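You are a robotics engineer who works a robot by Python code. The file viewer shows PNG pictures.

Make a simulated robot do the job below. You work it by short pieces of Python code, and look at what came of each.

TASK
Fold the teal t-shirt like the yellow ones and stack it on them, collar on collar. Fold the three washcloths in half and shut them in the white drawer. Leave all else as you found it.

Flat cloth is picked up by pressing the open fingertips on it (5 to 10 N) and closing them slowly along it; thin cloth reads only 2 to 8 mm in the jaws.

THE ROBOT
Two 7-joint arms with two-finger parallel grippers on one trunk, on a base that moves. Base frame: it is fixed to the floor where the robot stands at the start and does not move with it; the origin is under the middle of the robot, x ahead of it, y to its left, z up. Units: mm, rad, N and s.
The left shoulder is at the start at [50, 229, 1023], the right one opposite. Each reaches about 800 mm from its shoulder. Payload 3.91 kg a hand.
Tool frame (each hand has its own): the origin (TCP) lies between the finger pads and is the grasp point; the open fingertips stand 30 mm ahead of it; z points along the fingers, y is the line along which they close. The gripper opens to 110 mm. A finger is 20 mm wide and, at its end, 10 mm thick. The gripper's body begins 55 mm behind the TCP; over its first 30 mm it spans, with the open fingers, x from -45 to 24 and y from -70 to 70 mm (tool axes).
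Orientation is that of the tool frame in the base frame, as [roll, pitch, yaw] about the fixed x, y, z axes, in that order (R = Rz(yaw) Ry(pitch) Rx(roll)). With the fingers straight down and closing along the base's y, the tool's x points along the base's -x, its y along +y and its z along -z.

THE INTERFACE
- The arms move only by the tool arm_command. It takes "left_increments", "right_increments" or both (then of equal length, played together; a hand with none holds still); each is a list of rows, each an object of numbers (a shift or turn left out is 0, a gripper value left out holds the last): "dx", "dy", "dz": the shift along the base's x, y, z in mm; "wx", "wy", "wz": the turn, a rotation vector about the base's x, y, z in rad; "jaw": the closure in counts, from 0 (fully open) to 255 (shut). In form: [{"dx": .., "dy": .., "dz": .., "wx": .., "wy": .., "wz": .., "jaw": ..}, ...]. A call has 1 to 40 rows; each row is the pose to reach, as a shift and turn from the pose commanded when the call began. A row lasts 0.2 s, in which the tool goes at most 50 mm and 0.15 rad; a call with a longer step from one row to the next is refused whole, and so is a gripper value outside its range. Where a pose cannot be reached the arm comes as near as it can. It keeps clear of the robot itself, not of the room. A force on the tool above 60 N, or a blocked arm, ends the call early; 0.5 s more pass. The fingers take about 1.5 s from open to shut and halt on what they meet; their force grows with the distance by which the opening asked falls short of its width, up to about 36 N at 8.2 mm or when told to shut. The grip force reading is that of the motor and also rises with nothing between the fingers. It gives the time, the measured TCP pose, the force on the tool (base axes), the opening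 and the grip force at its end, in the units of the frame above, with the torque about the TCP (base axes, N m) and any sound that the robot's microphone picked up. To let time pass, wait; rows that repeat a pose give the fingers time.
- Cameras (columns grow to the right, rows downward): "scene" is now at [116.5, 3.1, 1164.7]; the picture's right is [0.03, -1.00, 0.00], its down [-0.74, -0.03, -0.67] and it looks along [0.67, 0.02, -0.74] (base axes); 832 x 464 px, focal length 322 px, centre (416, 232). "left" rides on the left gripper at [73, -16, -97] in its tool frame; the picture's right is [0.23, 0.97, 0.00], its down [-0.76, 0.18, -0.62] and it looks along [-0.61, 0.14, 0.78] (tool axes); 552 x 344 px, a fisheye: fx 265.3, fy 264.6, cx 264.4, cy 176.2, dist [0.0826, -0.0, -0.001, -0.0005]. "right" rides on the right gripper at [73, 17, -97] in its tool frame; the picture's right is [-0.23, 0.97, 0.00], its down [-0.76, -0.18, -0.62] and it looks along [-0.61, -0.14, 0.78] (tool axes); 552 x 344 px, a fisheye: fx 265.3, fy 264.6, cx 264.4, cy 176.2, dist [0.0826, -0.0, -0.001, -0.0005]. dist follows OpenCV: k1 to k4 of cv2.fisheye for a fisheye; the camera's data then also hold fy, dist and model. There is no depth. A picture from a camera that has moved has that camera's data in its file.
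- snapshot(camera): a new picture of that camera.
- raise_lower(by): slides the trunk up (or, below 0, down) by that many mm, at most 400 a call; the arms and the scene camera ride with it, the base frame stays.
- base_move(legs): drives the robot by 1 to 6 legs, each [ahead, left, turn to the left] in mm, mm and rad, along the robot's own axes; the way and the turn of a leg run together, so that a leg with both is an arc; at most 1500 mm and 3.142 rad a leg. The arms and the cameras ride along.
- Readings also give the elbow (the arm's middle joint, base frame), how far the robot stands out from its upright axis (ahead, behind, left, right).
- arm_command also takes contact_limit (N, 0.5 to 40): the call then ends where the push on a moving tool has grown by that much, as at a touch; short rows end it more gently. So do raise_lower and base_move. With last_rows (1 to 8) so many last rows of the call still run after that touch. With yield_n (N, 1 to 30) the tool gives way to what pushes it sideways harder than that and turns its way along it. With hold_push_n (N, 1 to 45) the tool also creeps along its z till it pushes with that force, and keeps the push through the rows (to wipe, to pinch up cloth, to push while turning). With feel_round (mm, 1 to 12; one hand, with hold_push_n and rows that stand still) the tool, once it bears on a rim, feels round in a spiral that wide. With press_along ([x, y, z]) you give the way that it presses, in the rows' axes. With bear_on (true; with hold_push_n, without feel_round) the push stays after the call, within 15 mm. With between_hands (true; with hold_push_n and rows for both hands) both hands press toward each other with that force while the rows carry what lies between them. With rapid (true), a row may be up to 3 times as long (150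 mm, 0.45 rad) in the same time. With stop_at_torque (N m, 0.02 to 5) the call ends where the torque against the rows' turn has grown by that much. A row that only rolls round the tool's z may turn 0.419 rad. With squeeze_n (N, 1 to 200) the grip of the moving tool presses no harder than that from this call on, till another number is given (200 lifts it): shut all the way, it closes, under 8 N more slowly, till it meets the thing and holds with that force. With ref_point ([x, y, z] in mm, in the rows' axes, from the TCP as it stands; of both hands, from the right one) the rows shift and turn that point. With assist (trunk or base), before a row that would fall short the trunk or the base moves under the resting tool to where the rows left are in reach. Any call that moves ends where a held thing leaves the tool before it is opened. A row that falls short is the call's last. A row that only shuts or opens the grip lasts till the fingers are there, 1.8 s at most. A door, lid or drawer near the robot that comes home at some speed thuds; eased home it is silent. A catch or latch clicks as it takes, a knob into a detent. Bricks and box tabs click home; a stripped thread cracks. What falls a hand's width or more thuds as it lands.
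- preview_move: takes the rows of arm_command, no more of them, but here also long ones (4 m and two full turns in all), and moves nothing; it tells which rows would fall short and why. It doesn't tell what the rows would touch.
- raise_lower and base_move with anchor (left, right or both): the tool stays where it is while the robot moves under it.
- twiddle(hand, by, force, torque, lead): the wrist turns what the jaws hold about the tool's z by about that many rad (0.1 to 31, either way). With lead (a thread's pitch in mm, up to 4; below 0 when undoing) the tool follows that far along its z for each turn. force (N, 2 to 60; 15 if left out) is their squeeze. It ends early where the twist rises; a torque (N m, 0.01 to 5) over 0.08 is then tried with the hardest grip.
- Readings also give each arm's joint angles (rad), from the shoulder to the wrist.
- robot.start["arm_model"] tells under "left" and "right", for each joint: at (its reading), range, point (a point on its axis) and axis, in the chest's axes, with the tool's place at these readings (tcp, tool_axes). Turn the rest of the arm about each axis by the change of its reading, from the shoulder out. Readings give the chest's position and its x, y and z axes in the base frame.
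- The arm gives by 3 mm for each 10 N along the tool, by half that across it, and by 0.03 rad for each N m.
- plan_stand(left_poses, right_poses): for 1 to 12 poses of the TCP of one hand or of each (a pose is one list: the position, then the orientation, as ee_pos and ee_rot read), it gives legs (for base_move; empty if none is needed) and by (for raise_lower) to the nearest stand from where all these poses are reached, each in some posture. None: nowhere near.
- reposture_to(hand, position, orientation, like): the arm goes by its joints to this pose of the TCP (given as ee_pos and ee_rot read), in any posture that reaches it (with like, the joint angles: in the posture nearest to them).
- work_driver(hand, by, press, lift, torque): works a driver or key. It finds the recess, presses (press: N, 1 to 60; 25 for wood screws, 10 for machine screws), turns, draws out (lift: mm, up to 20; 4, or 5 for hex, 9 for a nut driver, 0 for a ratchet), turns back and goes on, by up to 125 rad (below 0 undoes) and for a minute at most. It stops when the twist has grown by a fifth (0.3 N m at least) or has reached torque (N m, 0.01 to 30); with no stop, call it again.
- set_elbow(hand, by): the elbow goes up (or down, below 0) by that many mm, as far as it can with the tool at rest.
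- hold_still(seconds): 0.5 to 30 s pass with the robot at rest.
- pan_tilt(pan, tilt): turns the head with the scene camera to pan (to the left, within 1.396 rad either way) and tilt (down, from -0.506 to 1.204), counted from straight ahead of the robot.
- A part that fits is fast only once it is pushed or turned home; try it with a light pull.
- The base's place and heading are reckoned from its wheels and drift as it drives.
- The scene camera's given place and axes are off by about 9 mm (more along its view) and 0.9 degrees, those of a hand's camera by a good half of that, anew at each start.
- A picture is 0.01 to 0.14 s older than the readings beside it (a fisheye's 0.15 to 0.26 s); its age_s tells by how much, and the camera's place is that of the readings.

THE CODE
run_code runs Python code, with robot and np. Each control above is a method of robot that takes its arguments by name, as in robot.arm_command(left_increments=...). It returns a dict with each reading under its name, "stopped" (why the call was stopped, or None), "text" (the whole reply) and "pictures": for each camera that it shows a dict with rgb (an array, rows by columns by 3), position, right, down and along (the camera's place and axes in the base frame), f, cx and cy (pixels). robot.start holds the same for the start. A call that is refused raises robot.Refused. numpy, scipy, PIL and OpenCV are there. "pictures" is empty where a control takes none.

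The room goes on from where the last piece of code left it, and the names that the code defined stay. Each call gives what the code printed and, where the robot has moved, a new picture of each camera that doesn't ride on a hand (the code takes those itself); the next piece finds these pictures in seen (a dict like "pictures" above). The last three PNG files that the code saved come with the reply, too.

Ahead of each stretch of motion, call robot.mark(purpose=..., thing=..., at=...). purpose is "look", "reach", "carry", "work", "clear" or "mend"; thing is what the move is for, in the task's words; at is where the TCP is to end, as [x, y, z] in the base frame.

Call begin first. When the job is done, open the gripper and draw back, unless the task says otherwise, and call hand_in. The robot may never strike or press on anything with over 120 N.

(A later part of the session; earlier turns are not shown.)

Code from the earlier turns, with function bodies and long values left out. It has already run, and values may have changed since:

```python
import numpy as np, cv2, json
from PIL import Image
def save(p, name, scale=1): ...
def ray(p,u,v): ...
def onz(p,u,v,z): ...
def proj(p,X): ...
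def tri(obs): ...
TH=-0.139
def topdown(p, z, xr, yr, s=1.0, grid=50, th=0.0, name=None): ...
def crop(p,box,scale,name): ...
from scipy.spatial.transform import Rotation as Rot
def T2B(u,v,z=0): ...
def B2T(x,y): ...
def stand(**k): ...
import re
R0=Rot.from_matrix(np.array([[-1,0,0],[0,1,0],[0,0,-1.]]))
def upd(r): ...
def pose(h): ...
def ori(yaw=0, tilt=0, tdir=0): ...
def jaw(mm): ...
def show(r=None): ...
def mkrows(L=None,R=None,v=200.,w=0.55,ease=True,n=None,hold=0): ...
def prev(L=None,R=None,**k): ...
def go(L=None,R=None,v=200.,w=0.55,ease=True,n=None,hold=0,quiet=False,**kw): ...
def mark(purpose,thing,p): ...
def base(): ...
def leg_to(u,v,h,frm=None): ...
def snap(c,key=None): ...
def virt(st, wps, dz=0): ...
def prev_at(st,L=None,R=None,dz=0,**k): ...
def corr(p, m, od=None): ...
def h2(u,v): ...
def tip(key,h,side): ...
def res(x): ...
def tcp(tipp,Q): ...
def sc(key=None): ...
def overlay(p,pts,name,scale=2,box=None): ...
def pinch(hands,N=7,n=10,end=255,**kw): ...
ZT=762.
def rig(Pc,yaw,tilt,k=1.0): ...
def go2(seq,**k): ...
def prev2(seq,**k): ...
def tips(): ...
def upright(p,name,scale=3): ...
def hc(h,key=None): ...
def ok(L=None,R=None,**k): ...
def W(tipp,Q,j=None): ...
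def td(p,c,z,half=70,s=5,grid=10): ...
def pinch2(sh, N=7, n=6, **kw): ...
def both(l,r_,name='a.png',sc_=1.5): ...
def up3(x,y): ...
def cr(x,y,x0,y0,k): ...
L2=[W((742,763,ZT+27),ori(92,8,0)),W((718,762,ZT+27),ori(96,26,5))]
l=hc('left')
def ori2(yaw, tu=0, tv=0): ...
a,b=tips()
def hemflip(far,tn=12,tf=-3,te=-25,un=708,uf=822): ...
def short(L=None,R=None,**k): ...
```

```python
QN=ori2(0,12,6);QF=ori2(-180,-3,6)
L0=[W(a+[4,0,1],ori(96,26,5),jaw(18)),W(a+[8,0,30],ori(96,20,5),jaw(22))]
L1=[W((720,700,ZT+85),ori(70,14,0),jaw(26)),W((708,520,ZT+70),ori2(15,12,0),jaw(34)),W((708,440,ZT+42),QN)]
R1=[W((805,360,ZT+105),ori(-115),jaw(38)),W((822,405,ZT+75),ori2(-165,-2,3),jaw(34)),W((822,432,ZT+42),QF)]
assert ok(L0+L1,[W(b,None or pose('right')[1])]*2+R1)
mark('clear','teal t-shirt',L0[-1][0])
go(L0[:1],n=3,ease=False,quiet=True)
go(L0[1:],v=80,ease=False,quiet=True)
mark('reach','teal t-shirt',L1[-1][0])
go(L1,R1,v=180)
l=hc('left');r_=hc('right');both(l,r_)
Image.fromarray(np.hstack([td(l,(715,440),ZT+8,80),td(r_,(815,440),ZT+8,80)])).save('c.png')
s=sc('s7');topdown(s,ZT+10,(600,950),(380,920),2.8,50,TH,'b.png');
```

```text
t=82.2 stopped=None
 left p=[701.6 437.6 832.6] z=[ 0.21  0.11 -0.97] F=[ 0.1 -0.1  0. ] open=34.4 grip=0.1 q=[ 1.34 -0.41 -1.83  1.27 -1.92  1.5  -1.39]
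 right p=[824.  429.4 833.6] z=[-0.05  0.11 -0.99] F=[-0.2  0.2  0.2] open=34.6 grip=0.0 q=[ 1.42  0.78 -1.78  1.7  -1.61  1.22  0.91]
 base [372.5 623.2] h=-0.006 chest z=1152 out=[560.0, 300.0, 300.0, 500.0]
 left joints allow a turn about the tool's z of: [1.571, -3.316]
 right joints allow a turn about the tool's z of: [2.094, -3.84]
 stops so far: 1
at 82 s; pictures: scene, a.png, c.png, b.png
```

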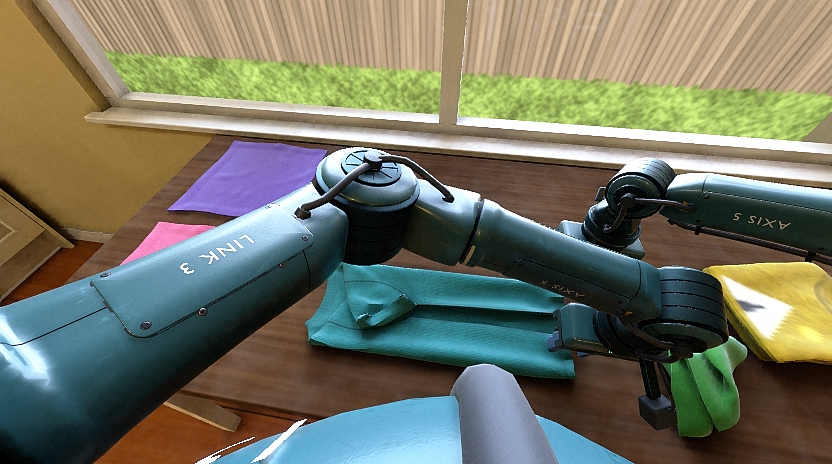

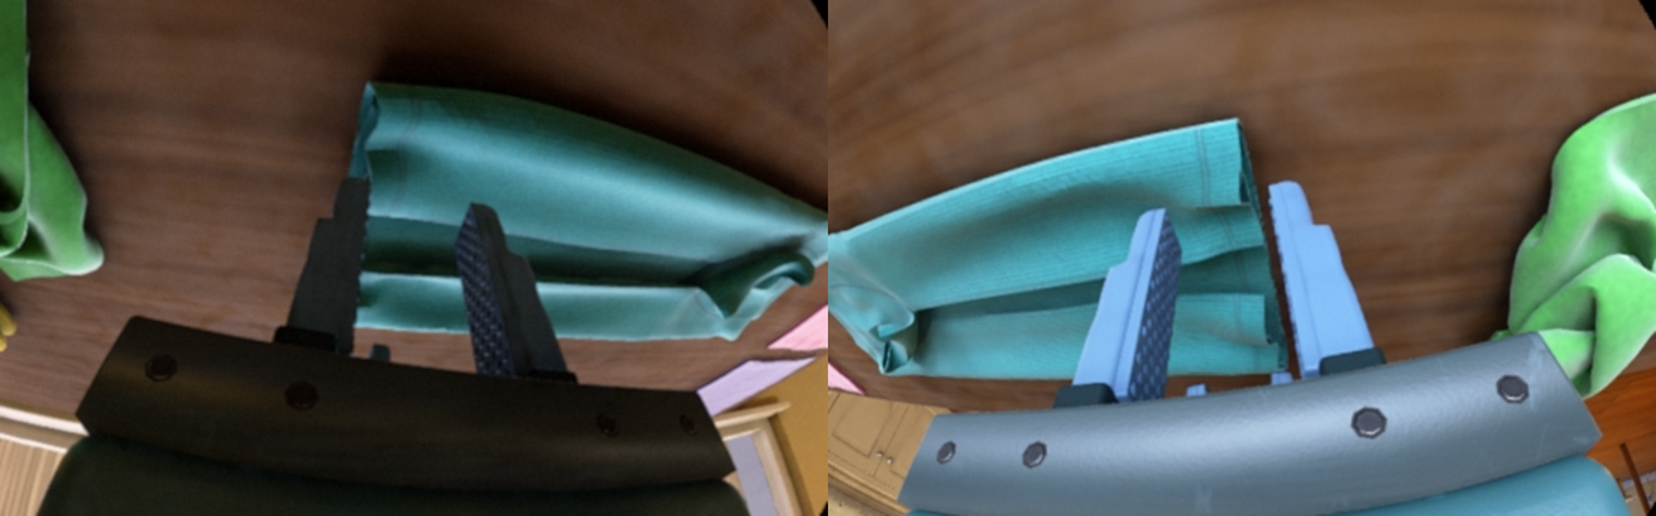

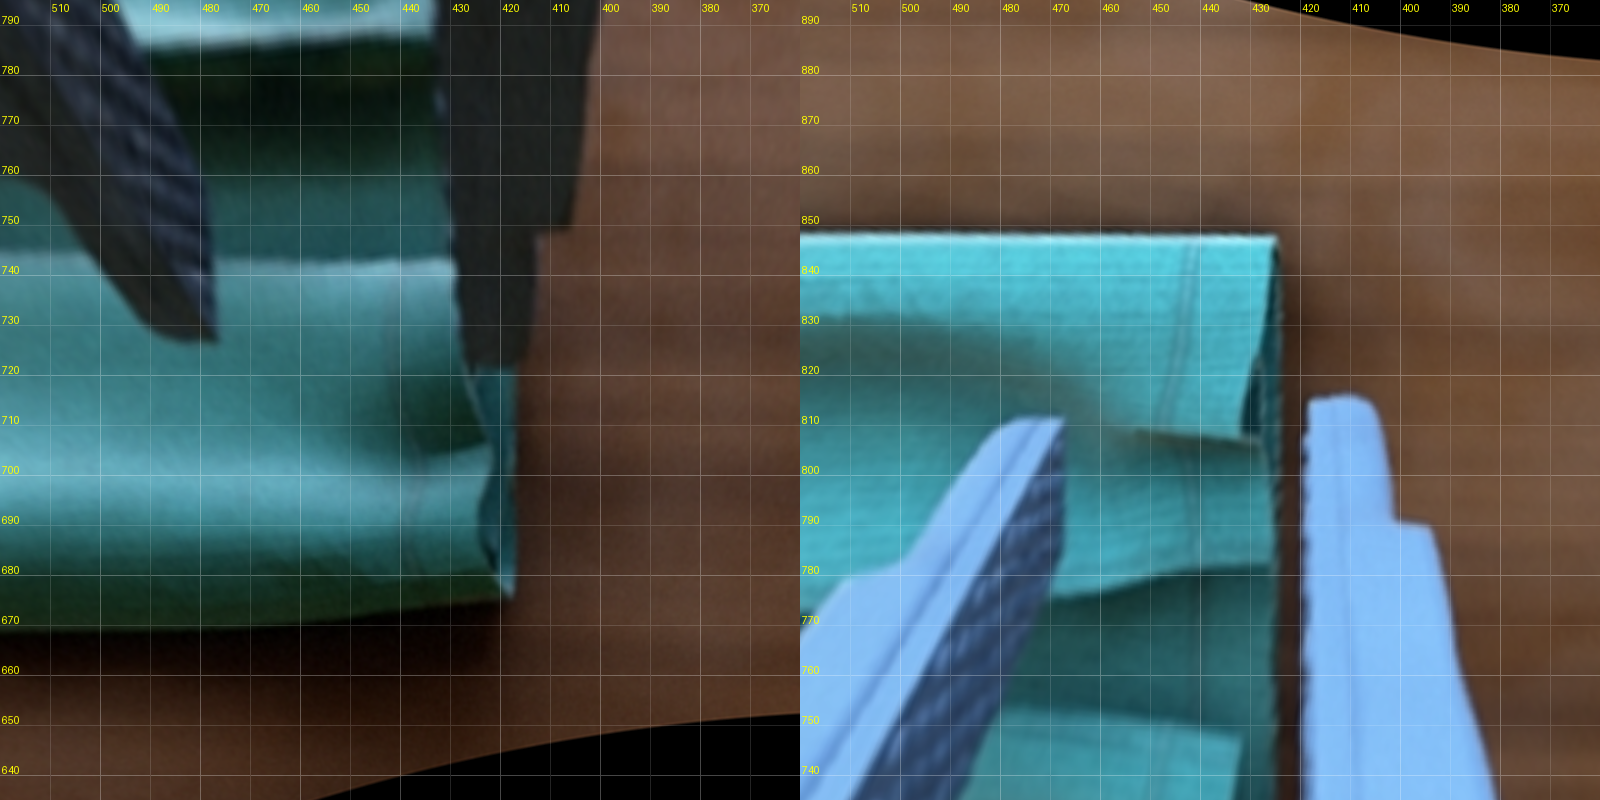

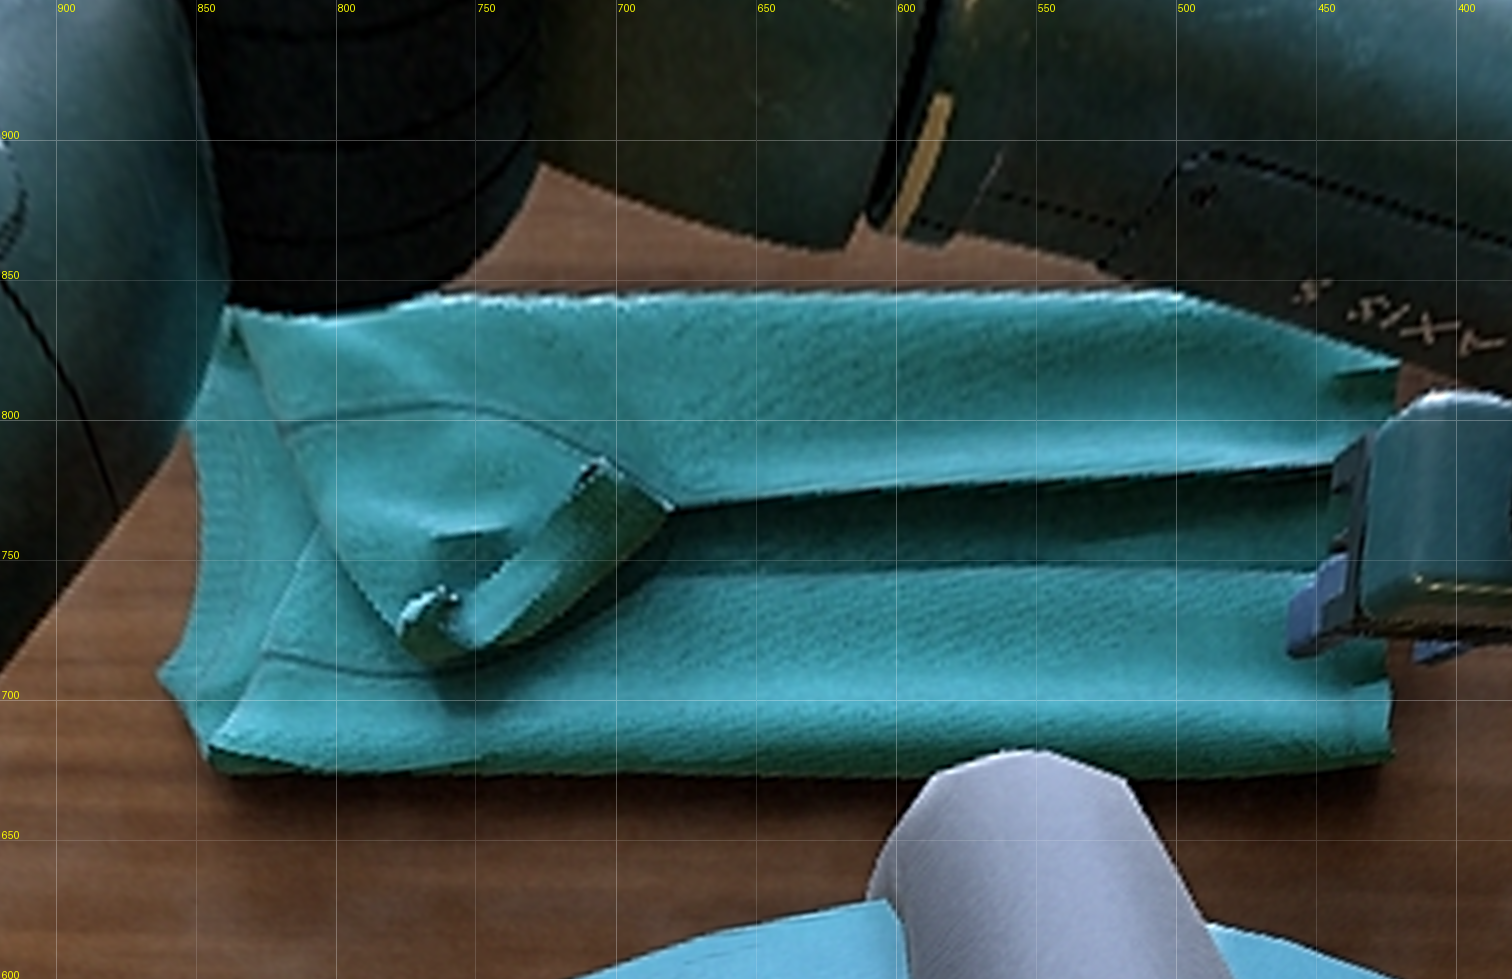

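```python
QN=ori2(0,11,3);QF=ori2(-180,-3,6)
L1=[W((711,433,ZT+24),QN),W((711,431.5,ZT+9),QN)];R1=[W((821,437,ZT+24),QF),W((821,437,ZT+8),QF)]
t=short(L1,R1);print(t)
if t=='OK':
    mark('reach','teal t-shirt',L1[-1][0])
    go(L1,R1,v=45,ease=False)
    mark('work','teal t-shirt',L1[-1][0]+[0,14,-3])
    pinch2({'left':(0,14),'right':(0,14)},n=5,N=8)
    print(tips())
    l=hc('left');r_=hc('right');both(l,r_)
```

```text
OK
t=83.4 stopped=None
 left p=[705.7 429.9 800.2] z=[ 0.2   0.05 -0.98] F=[ 0.2 -0.2 -0.1] open=34.4 grip=0.0 q=[ 1.28 -0.41 -1.87  1.22 -1.96  1.39 -1.41]
 right p=[822.6 433.8 800.1] z=[-0.05  0.11 -0.99] F=[-0.3  0.2  0.1] open=34.6 grip=0.1 q=[ 1.36  0.74 -1.8   1.65 -1.66  1.16  0.9 ]
 base [372.5 623.2] h=-0.006 chest z=1152 out=[560.0, 300.0, 300.0, 490.0]
 left joints allow a turn about the tool's z of: [1.571, -3.142]
 right joints allow a turn about the tool's z of: [2.094, -3.84]
 stops so far: 1
t=85.9 stopped=None
 left p=[705.1 442.4 796.3] z=[ 0.2   0.04 -0.98] F=[ 1.5 -1.9  7.5] open=4.6 grip=7.8 q=[ 1.28 -0.37 -1.88  1.27 -1.97  1.38 -1.39]
 right p=[822.3 447.7 796.8] z=[-0.05  0.11 -0.99] F=[-1.6 -1.3  9.1] open=4.2 grip=35.9 q=[ 1.35  0.71 -1.79  1.64 -1.67  1.16  0.93]
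 base [372.5 623.2] h=-0.006 chest z=1152 out=[560.0, 300.0, 300.0, 480.0]
 left joints allow a turn about the tool's z of: [1.571, -4.712]
 right joints allow a turn about the tool's z of: [2.094, -3.84]
 stops so far: 1
[array([711. , 443.7, 766.9]), array([820.7, 450.8, 767. ])]
at 86 s; pictures: scene, a.png
```

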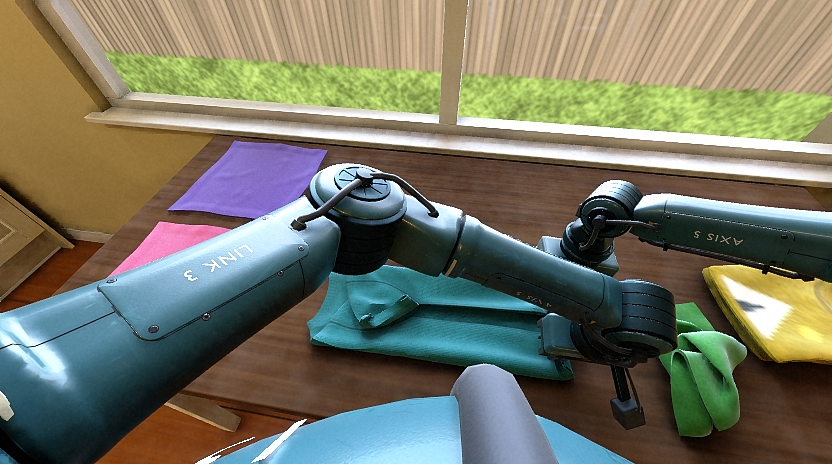

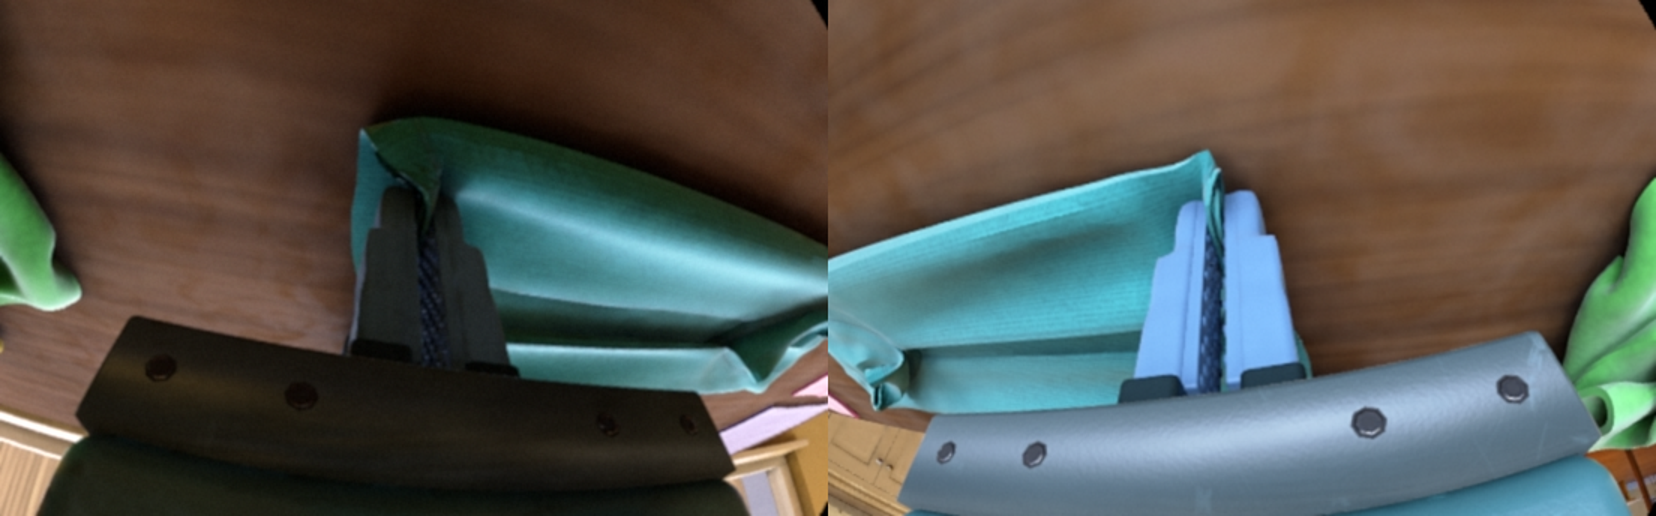

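```python
upright(l,'a.png')
for tu in (11,18,25,32):
    for tv in (7,9):
        Q=ori2(0,tu,tv)
        print(tu,tv,short([W((711,436,ZT+22),Q),W((711,432,ZT+8),Q)]))
for dv in (-30,-50):
    Q=ori2(0,11,9);st=base()+[0,dv,0]
    print(dv,short(virt(st,[W((711,436,ZT+22),Q),W((711,432,ZT+8),Q)]),virt(st,[pose('right')]*2)))
```

```text
11 7 4: left: row 4 (row 4: the arm would meet the robot's body; short by 12.0 mm and 0.0 rad
11 9 4: left: row 4 (row 4: joint 2 at its end; short by 14.0 mm and 0.017 rad
18 7 4: left: row 4 (row 4: the arm would meet the robot's body; short by 12.0 mm and 0.0 rad
18 9 4: left: row 4 (row 4: joint 2 at its end; short by 14.0 mm and 0.035 rad
25 7 5: left: row 5 (row 5: the arm would meet the robot's body; short by 13.0 mm and 0.017 rad
25 9 5: left: row 4, 5 (row 4: joint 2 at its end; short by 4.0 mm and 0.052 rad
32 7 6: left: row 5, 6 (row 5: the arm would meet the robot's body; short by 3.0 mm and 0.052 rad
32 9 6: left: row 5, 6 (row 5: the arm would meet the robot's body; short by 5.0 mm and 0.105 rad
-30 OK
-50 OK
at 86 s; pictures: scene, a.png
```

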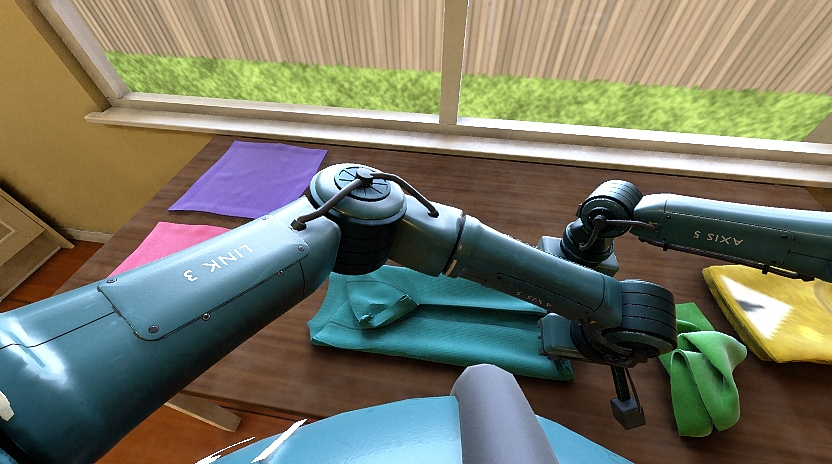

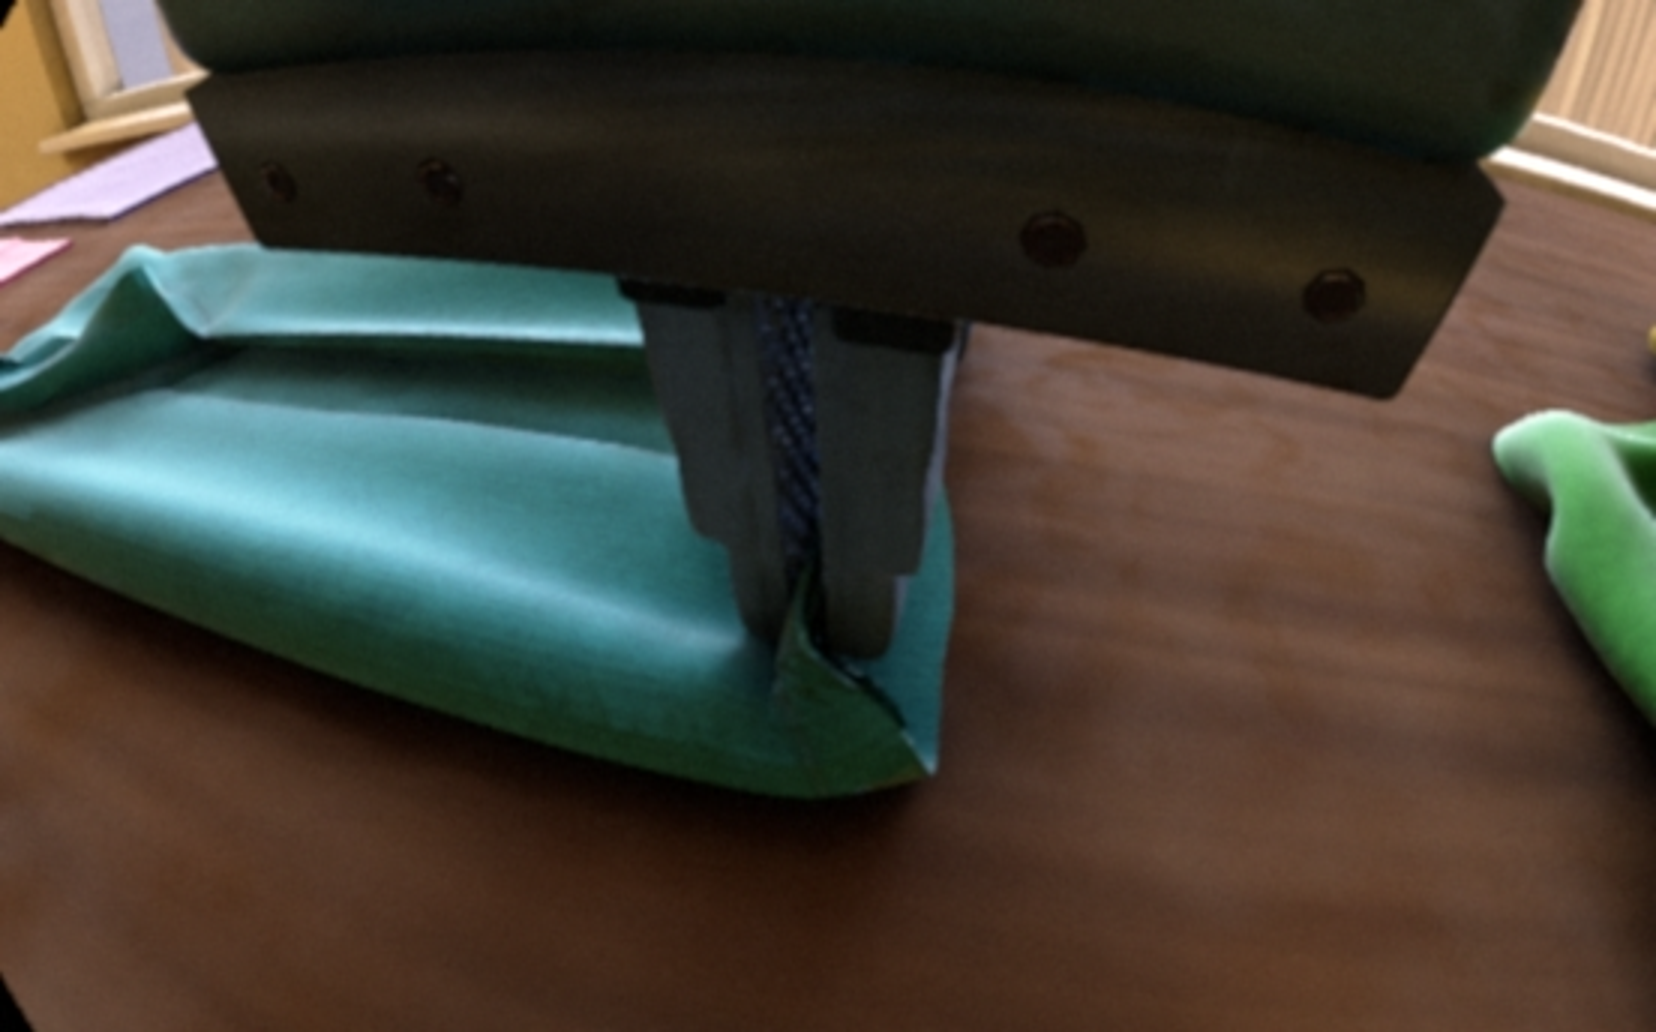

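```python
a,b=tips()
mark('mend','teal t-shirt',(706,428,797))
go([W(a+[0,-2,4],QN,jaw(12)),W((711,431.5,ZT+12),QN,jaw(36))],[W(b+[0,0,3],QF),W(b+[0,0,3],QF)],n=4,ease=False,quiet=True)
r=upd(robot.base_move(legs=[[0,-38,0]],anchor='both'));show(r)
l=hc('left');upright(l,'a.png');Image.fromarray(td(l,(715,440),ZT+4,80)).save('c.png');print(tips())
```

```text
t=88.7 stopped=None
 left p=[705.9 432.6 799.8] z=[ 0.2   0.06 -0.98] F=[ 0.2 -0.1 -0.3] open=35.8 grip=0.0 q=[ 1.31 -0.28 -1.89  1.4  -1.97  1.39 -1.35]
 right p=[822.1 448.2 797.2] z=[-0.06  0.1  -0.99] F=[-0.3 -0.7  3.5] open=4.2 grip=36.2 q=[ 1.34  0.61 -1.78  1.61 -1.68  1.18  1.01]
 base [373.  587.1] h=-0.005 chest z=1152 out=[560.0, 300.0, 300.0, 460.0]
 stops so far: 1
[array([711.7, 434.3, 770.4]), array([820.4, 451.4, 767.4])]
at 89 s; pictures: scene, a.png, c.png
```

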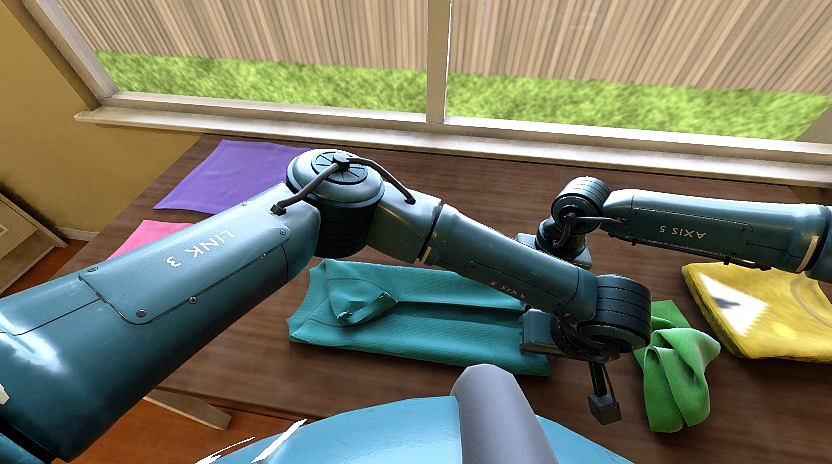

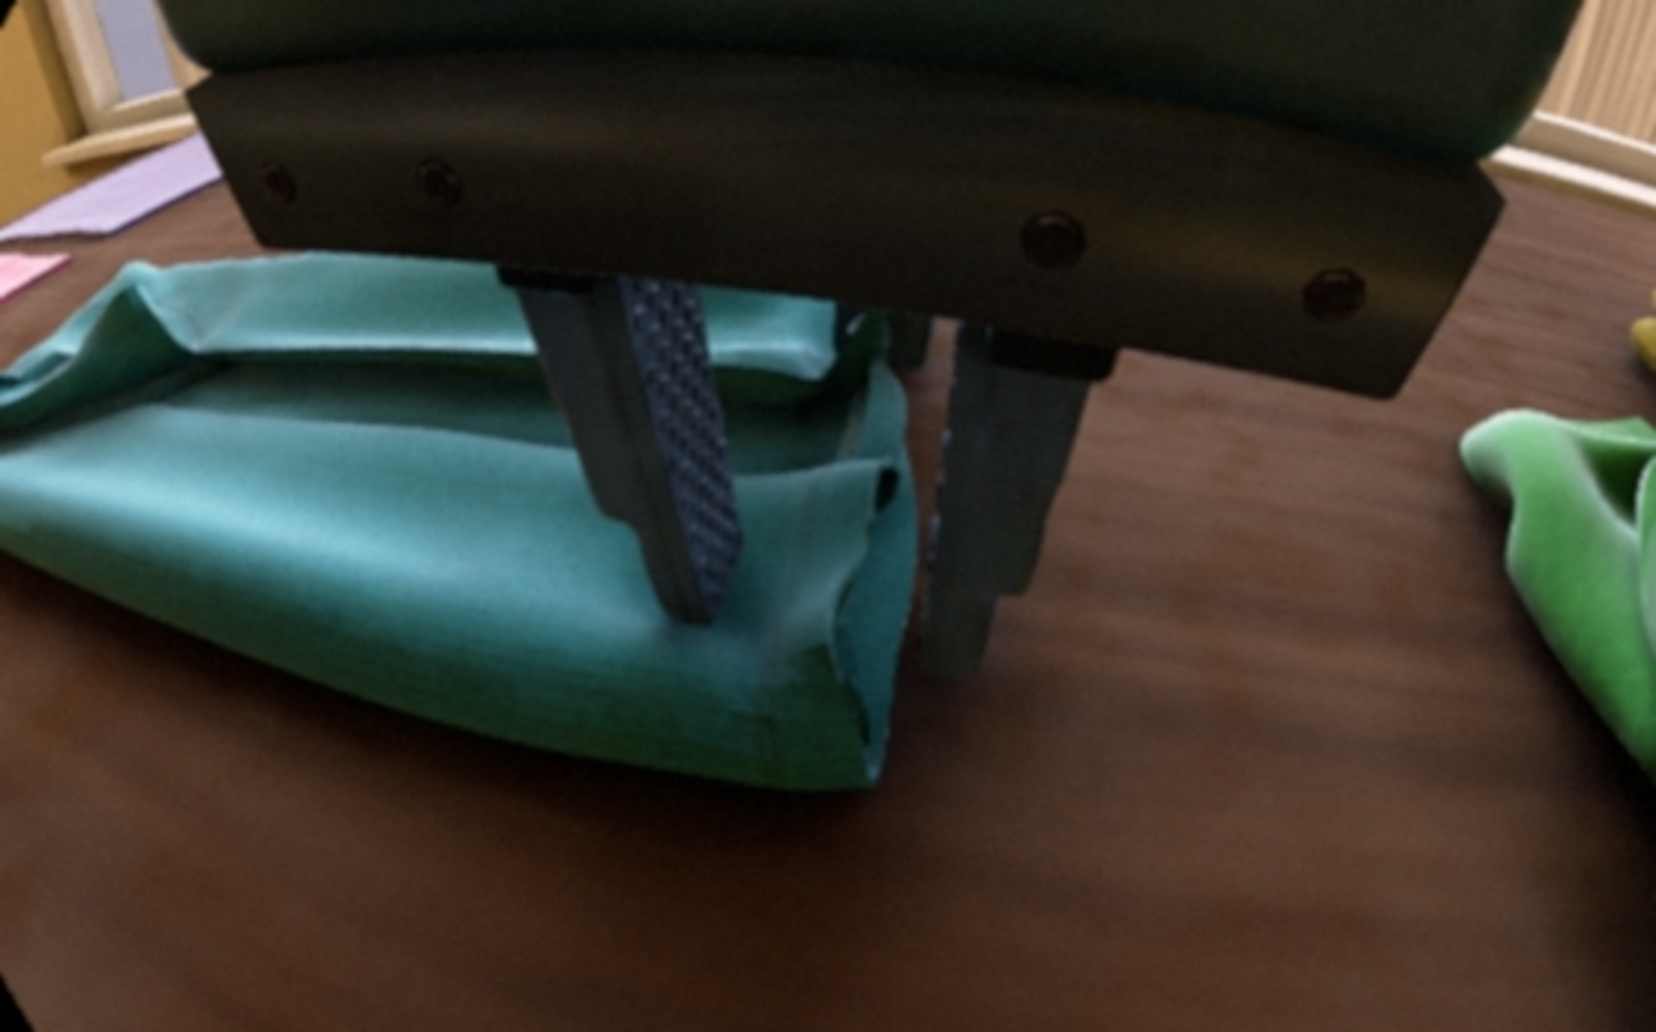

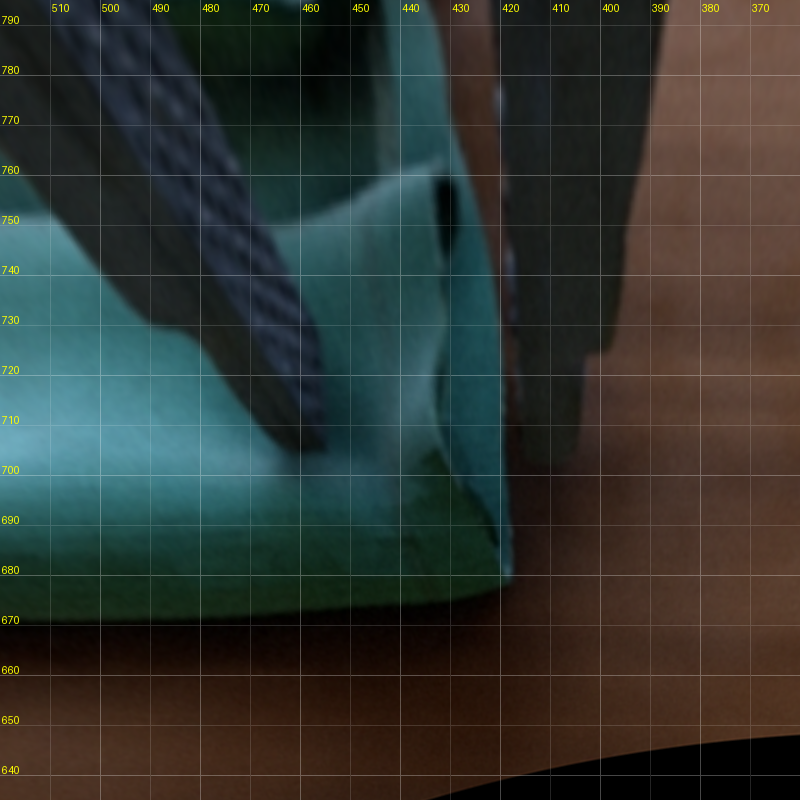

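```python
QN=ori2(0,11,10)
L1=[W((711,433.5,ZT+8),QN)]
assert ok(L1)
go(L1,n=3,ease=False,quiet=True)
pinch2({'left':(0,13)},n=5,N=8)
print(tips())
l=hc('left');upright(l,'a.png')
```

```text
t=91.8 stopped=None
 left p=[704.6 439.8 795.4] z=[ 0.19  0.17 -0.97] F=[ 1.1 -1.9  7.4] open=4.4 grip=10.9 q=[ 1.31 -0.34 -1.92  1.32 -1.92  1.47 -1.39]
 right p=[822.  448.2 797.6] z=[-0.06  0.11 -0.99] F=[-0.1 -0.   1.6] open=4.2 grip=35.7 q=[ 1.34  0.61 -1.78  1.62 -1.68  1.18  1.01]
 base [373. 587.] h=-0.005 chest z=1152 out=[560.0, 300.0, 300.0, 460.0]
 left joints allow a turn about the tool's z of: [1.571, -4.887]
 stops so far: 1
[array([710.3, 444.9, 766.4]), array([820.4, 451.4, 767.8])]
at 92 s; pictures: scene, a.png
```

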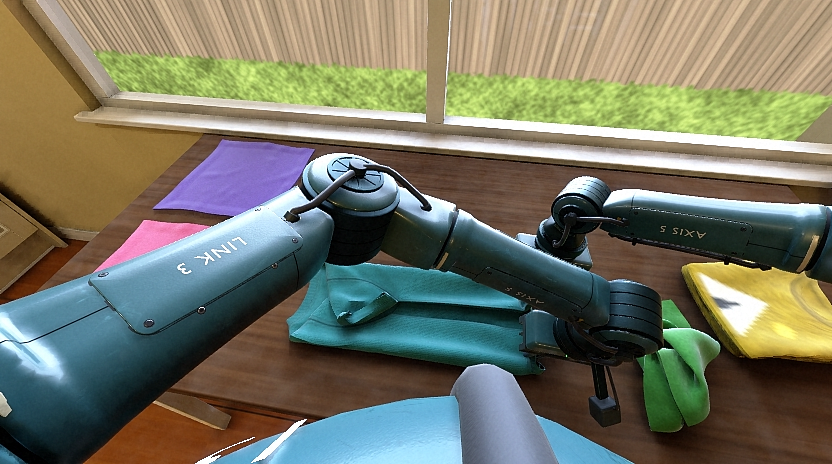

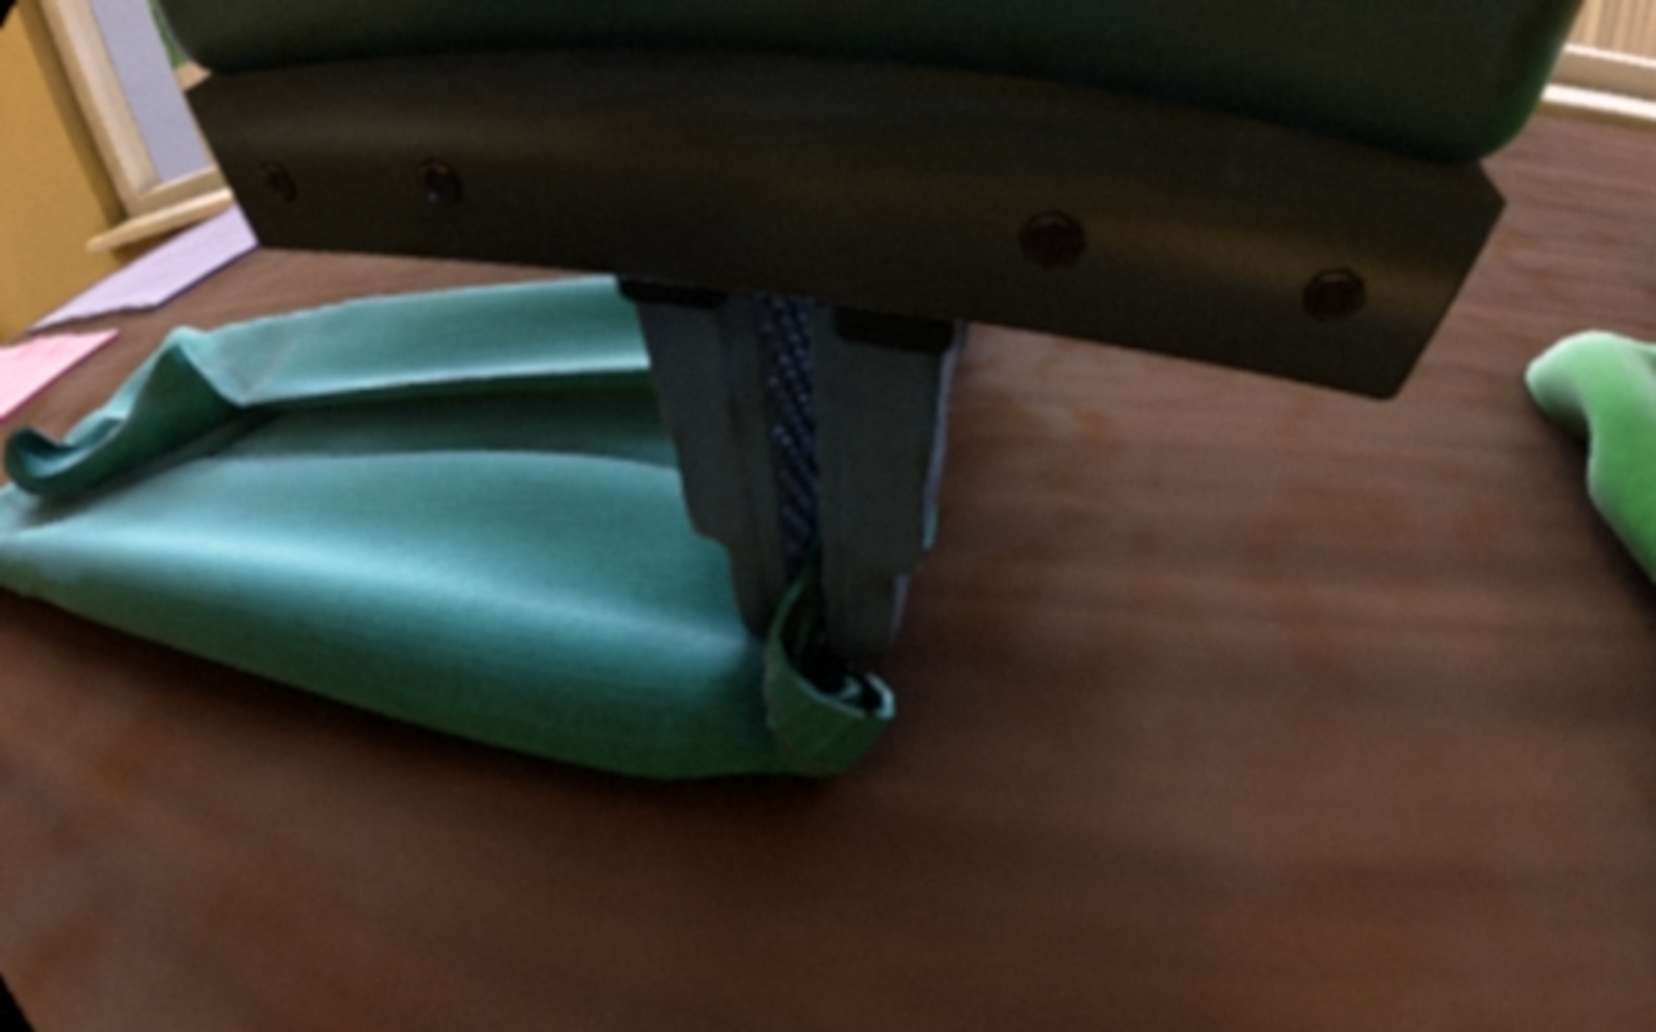

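```python
def pairw(path,un=710,uf=821,dvn=-4,tn=11,tf=-3):
    return [W((un,v+dvn,ZT+z),ori2(0,tn,t)) for v,z,t in path],[W((uf,v,ZT+z),ori2(-180,tf,t)) for v,z,t in path]
L1,R1=pairw([(452,14,8),(465,55,8),(510,118,6),(575,150,3)])
L2,R2=pairw([(725,150,3),(780,100,-12),(810,55,-24),(818,34,-28)])
st=base()+[0,150,0]
t=short(L1+virt(st,L2),R1+virt(st,R2));print(t)
if t=='OK':
    mark('work','teal t-shirt',L1[-1][0])
    go(L1,R1,v=110)
    l=hc('left');r_=hc('right');both(l,r_)
```

```text
13: right: row 12, 13 (row 12: joint 2 at its end; short by 9.0 mm and 0.035 rad
at 92 s; pictures: scene
```

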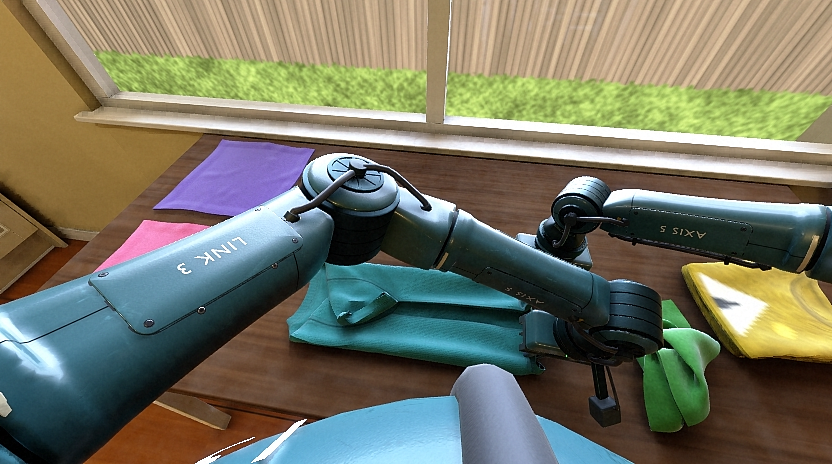

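```python
L1,R1=pairw([(452,14,8),(464,55,8),(500,112,6),(543,146,3)])
L2,R2=pairw([(728,146,3),(780,100,-12),(810,55,-24),(818,34,-28)])
st=base()+[0,185,0]
t=short(L1+virt(st,L2),R1+virt(st,R2));print(t)
if t=='OK':
    mark('work','teal t-shirt',L1[-1][0])
    go(L1,R1,v=110)
    l=hc('left');r_=hc('right');both(l,r_)
```

```text
OK
t=94.5 stopped=None
 left p=[704.1 538.2 933.7] z=[ 0.19  0.06 -0.98] F=[ 0.8 -0.3 -0.3] open=4.0 grip=9.9 q=[ 1.57  0.09 -1.68  1.94 -1.78  1.58 -1.28]
 right p=[822.4 541.3 937.8] z=[-0.05  0.05 -1.  ] F=[-0.5 -0.1 -0.1] open=4.2 grip=36.3 q=[ 1.57  0.39 -1.65  1.62 -1.51  1.46  1.22]
 base [373. 587.] h=-0.005 chest z=1152 out=[560.0, 300.0, 300.0, 390.0]
 left joints allow a turn about the tool's z of: [1.745, -4.363]
 right joints allow a turn about the tool's z of: [1.745, -4.189]
 stops so far: 1
at 95 s; pictures: scene, a.png
```

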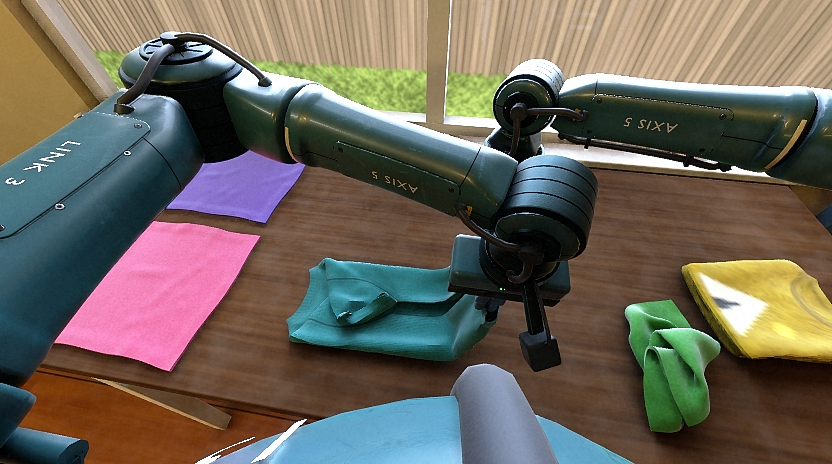

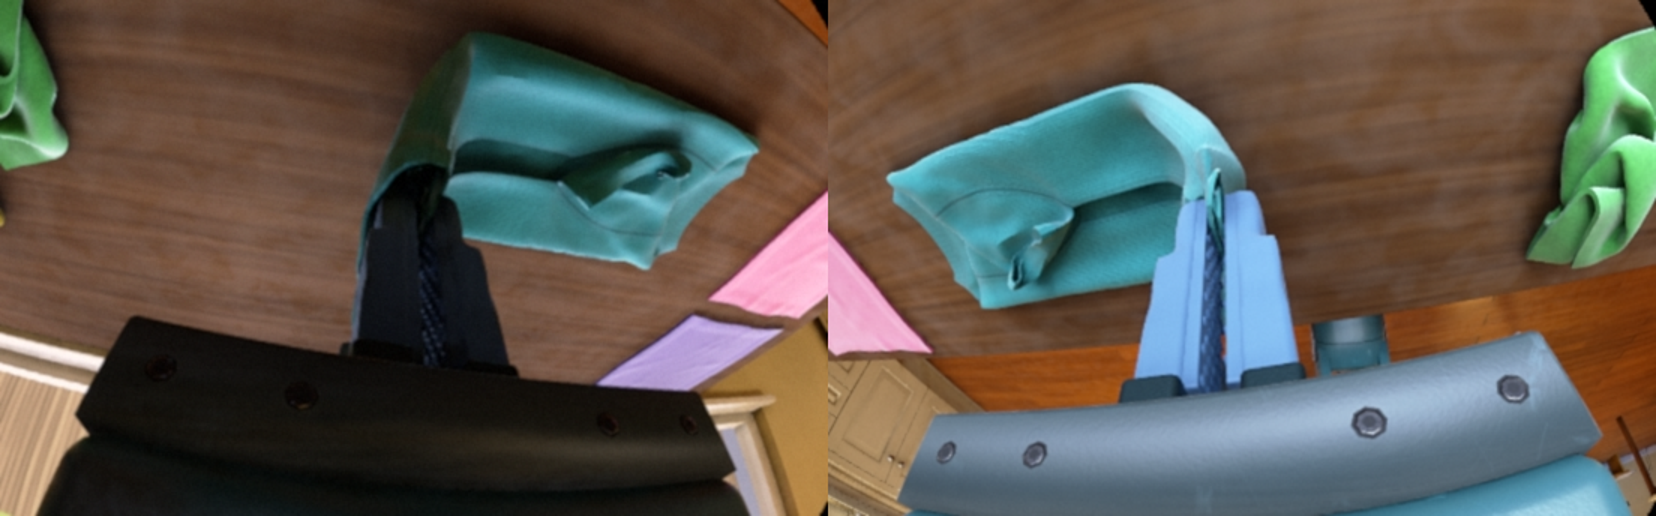

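```python
def bright(p,box,k,name,g=0.55):
    im=(255*(p['rgb']/255.)**g).astype(np.uint8);I=Image.fromarray(im).crop(box);I.resize((I.width*k,I.height*k),Image.BICUBIC).save(name)
bright(l,(200,0,400,250),5,'a.png')
s=sc();bright(s,(400,240,560,380),8,'b.png',0.7)
```

```text
at 95 s; pictures: a.png, b.png
```

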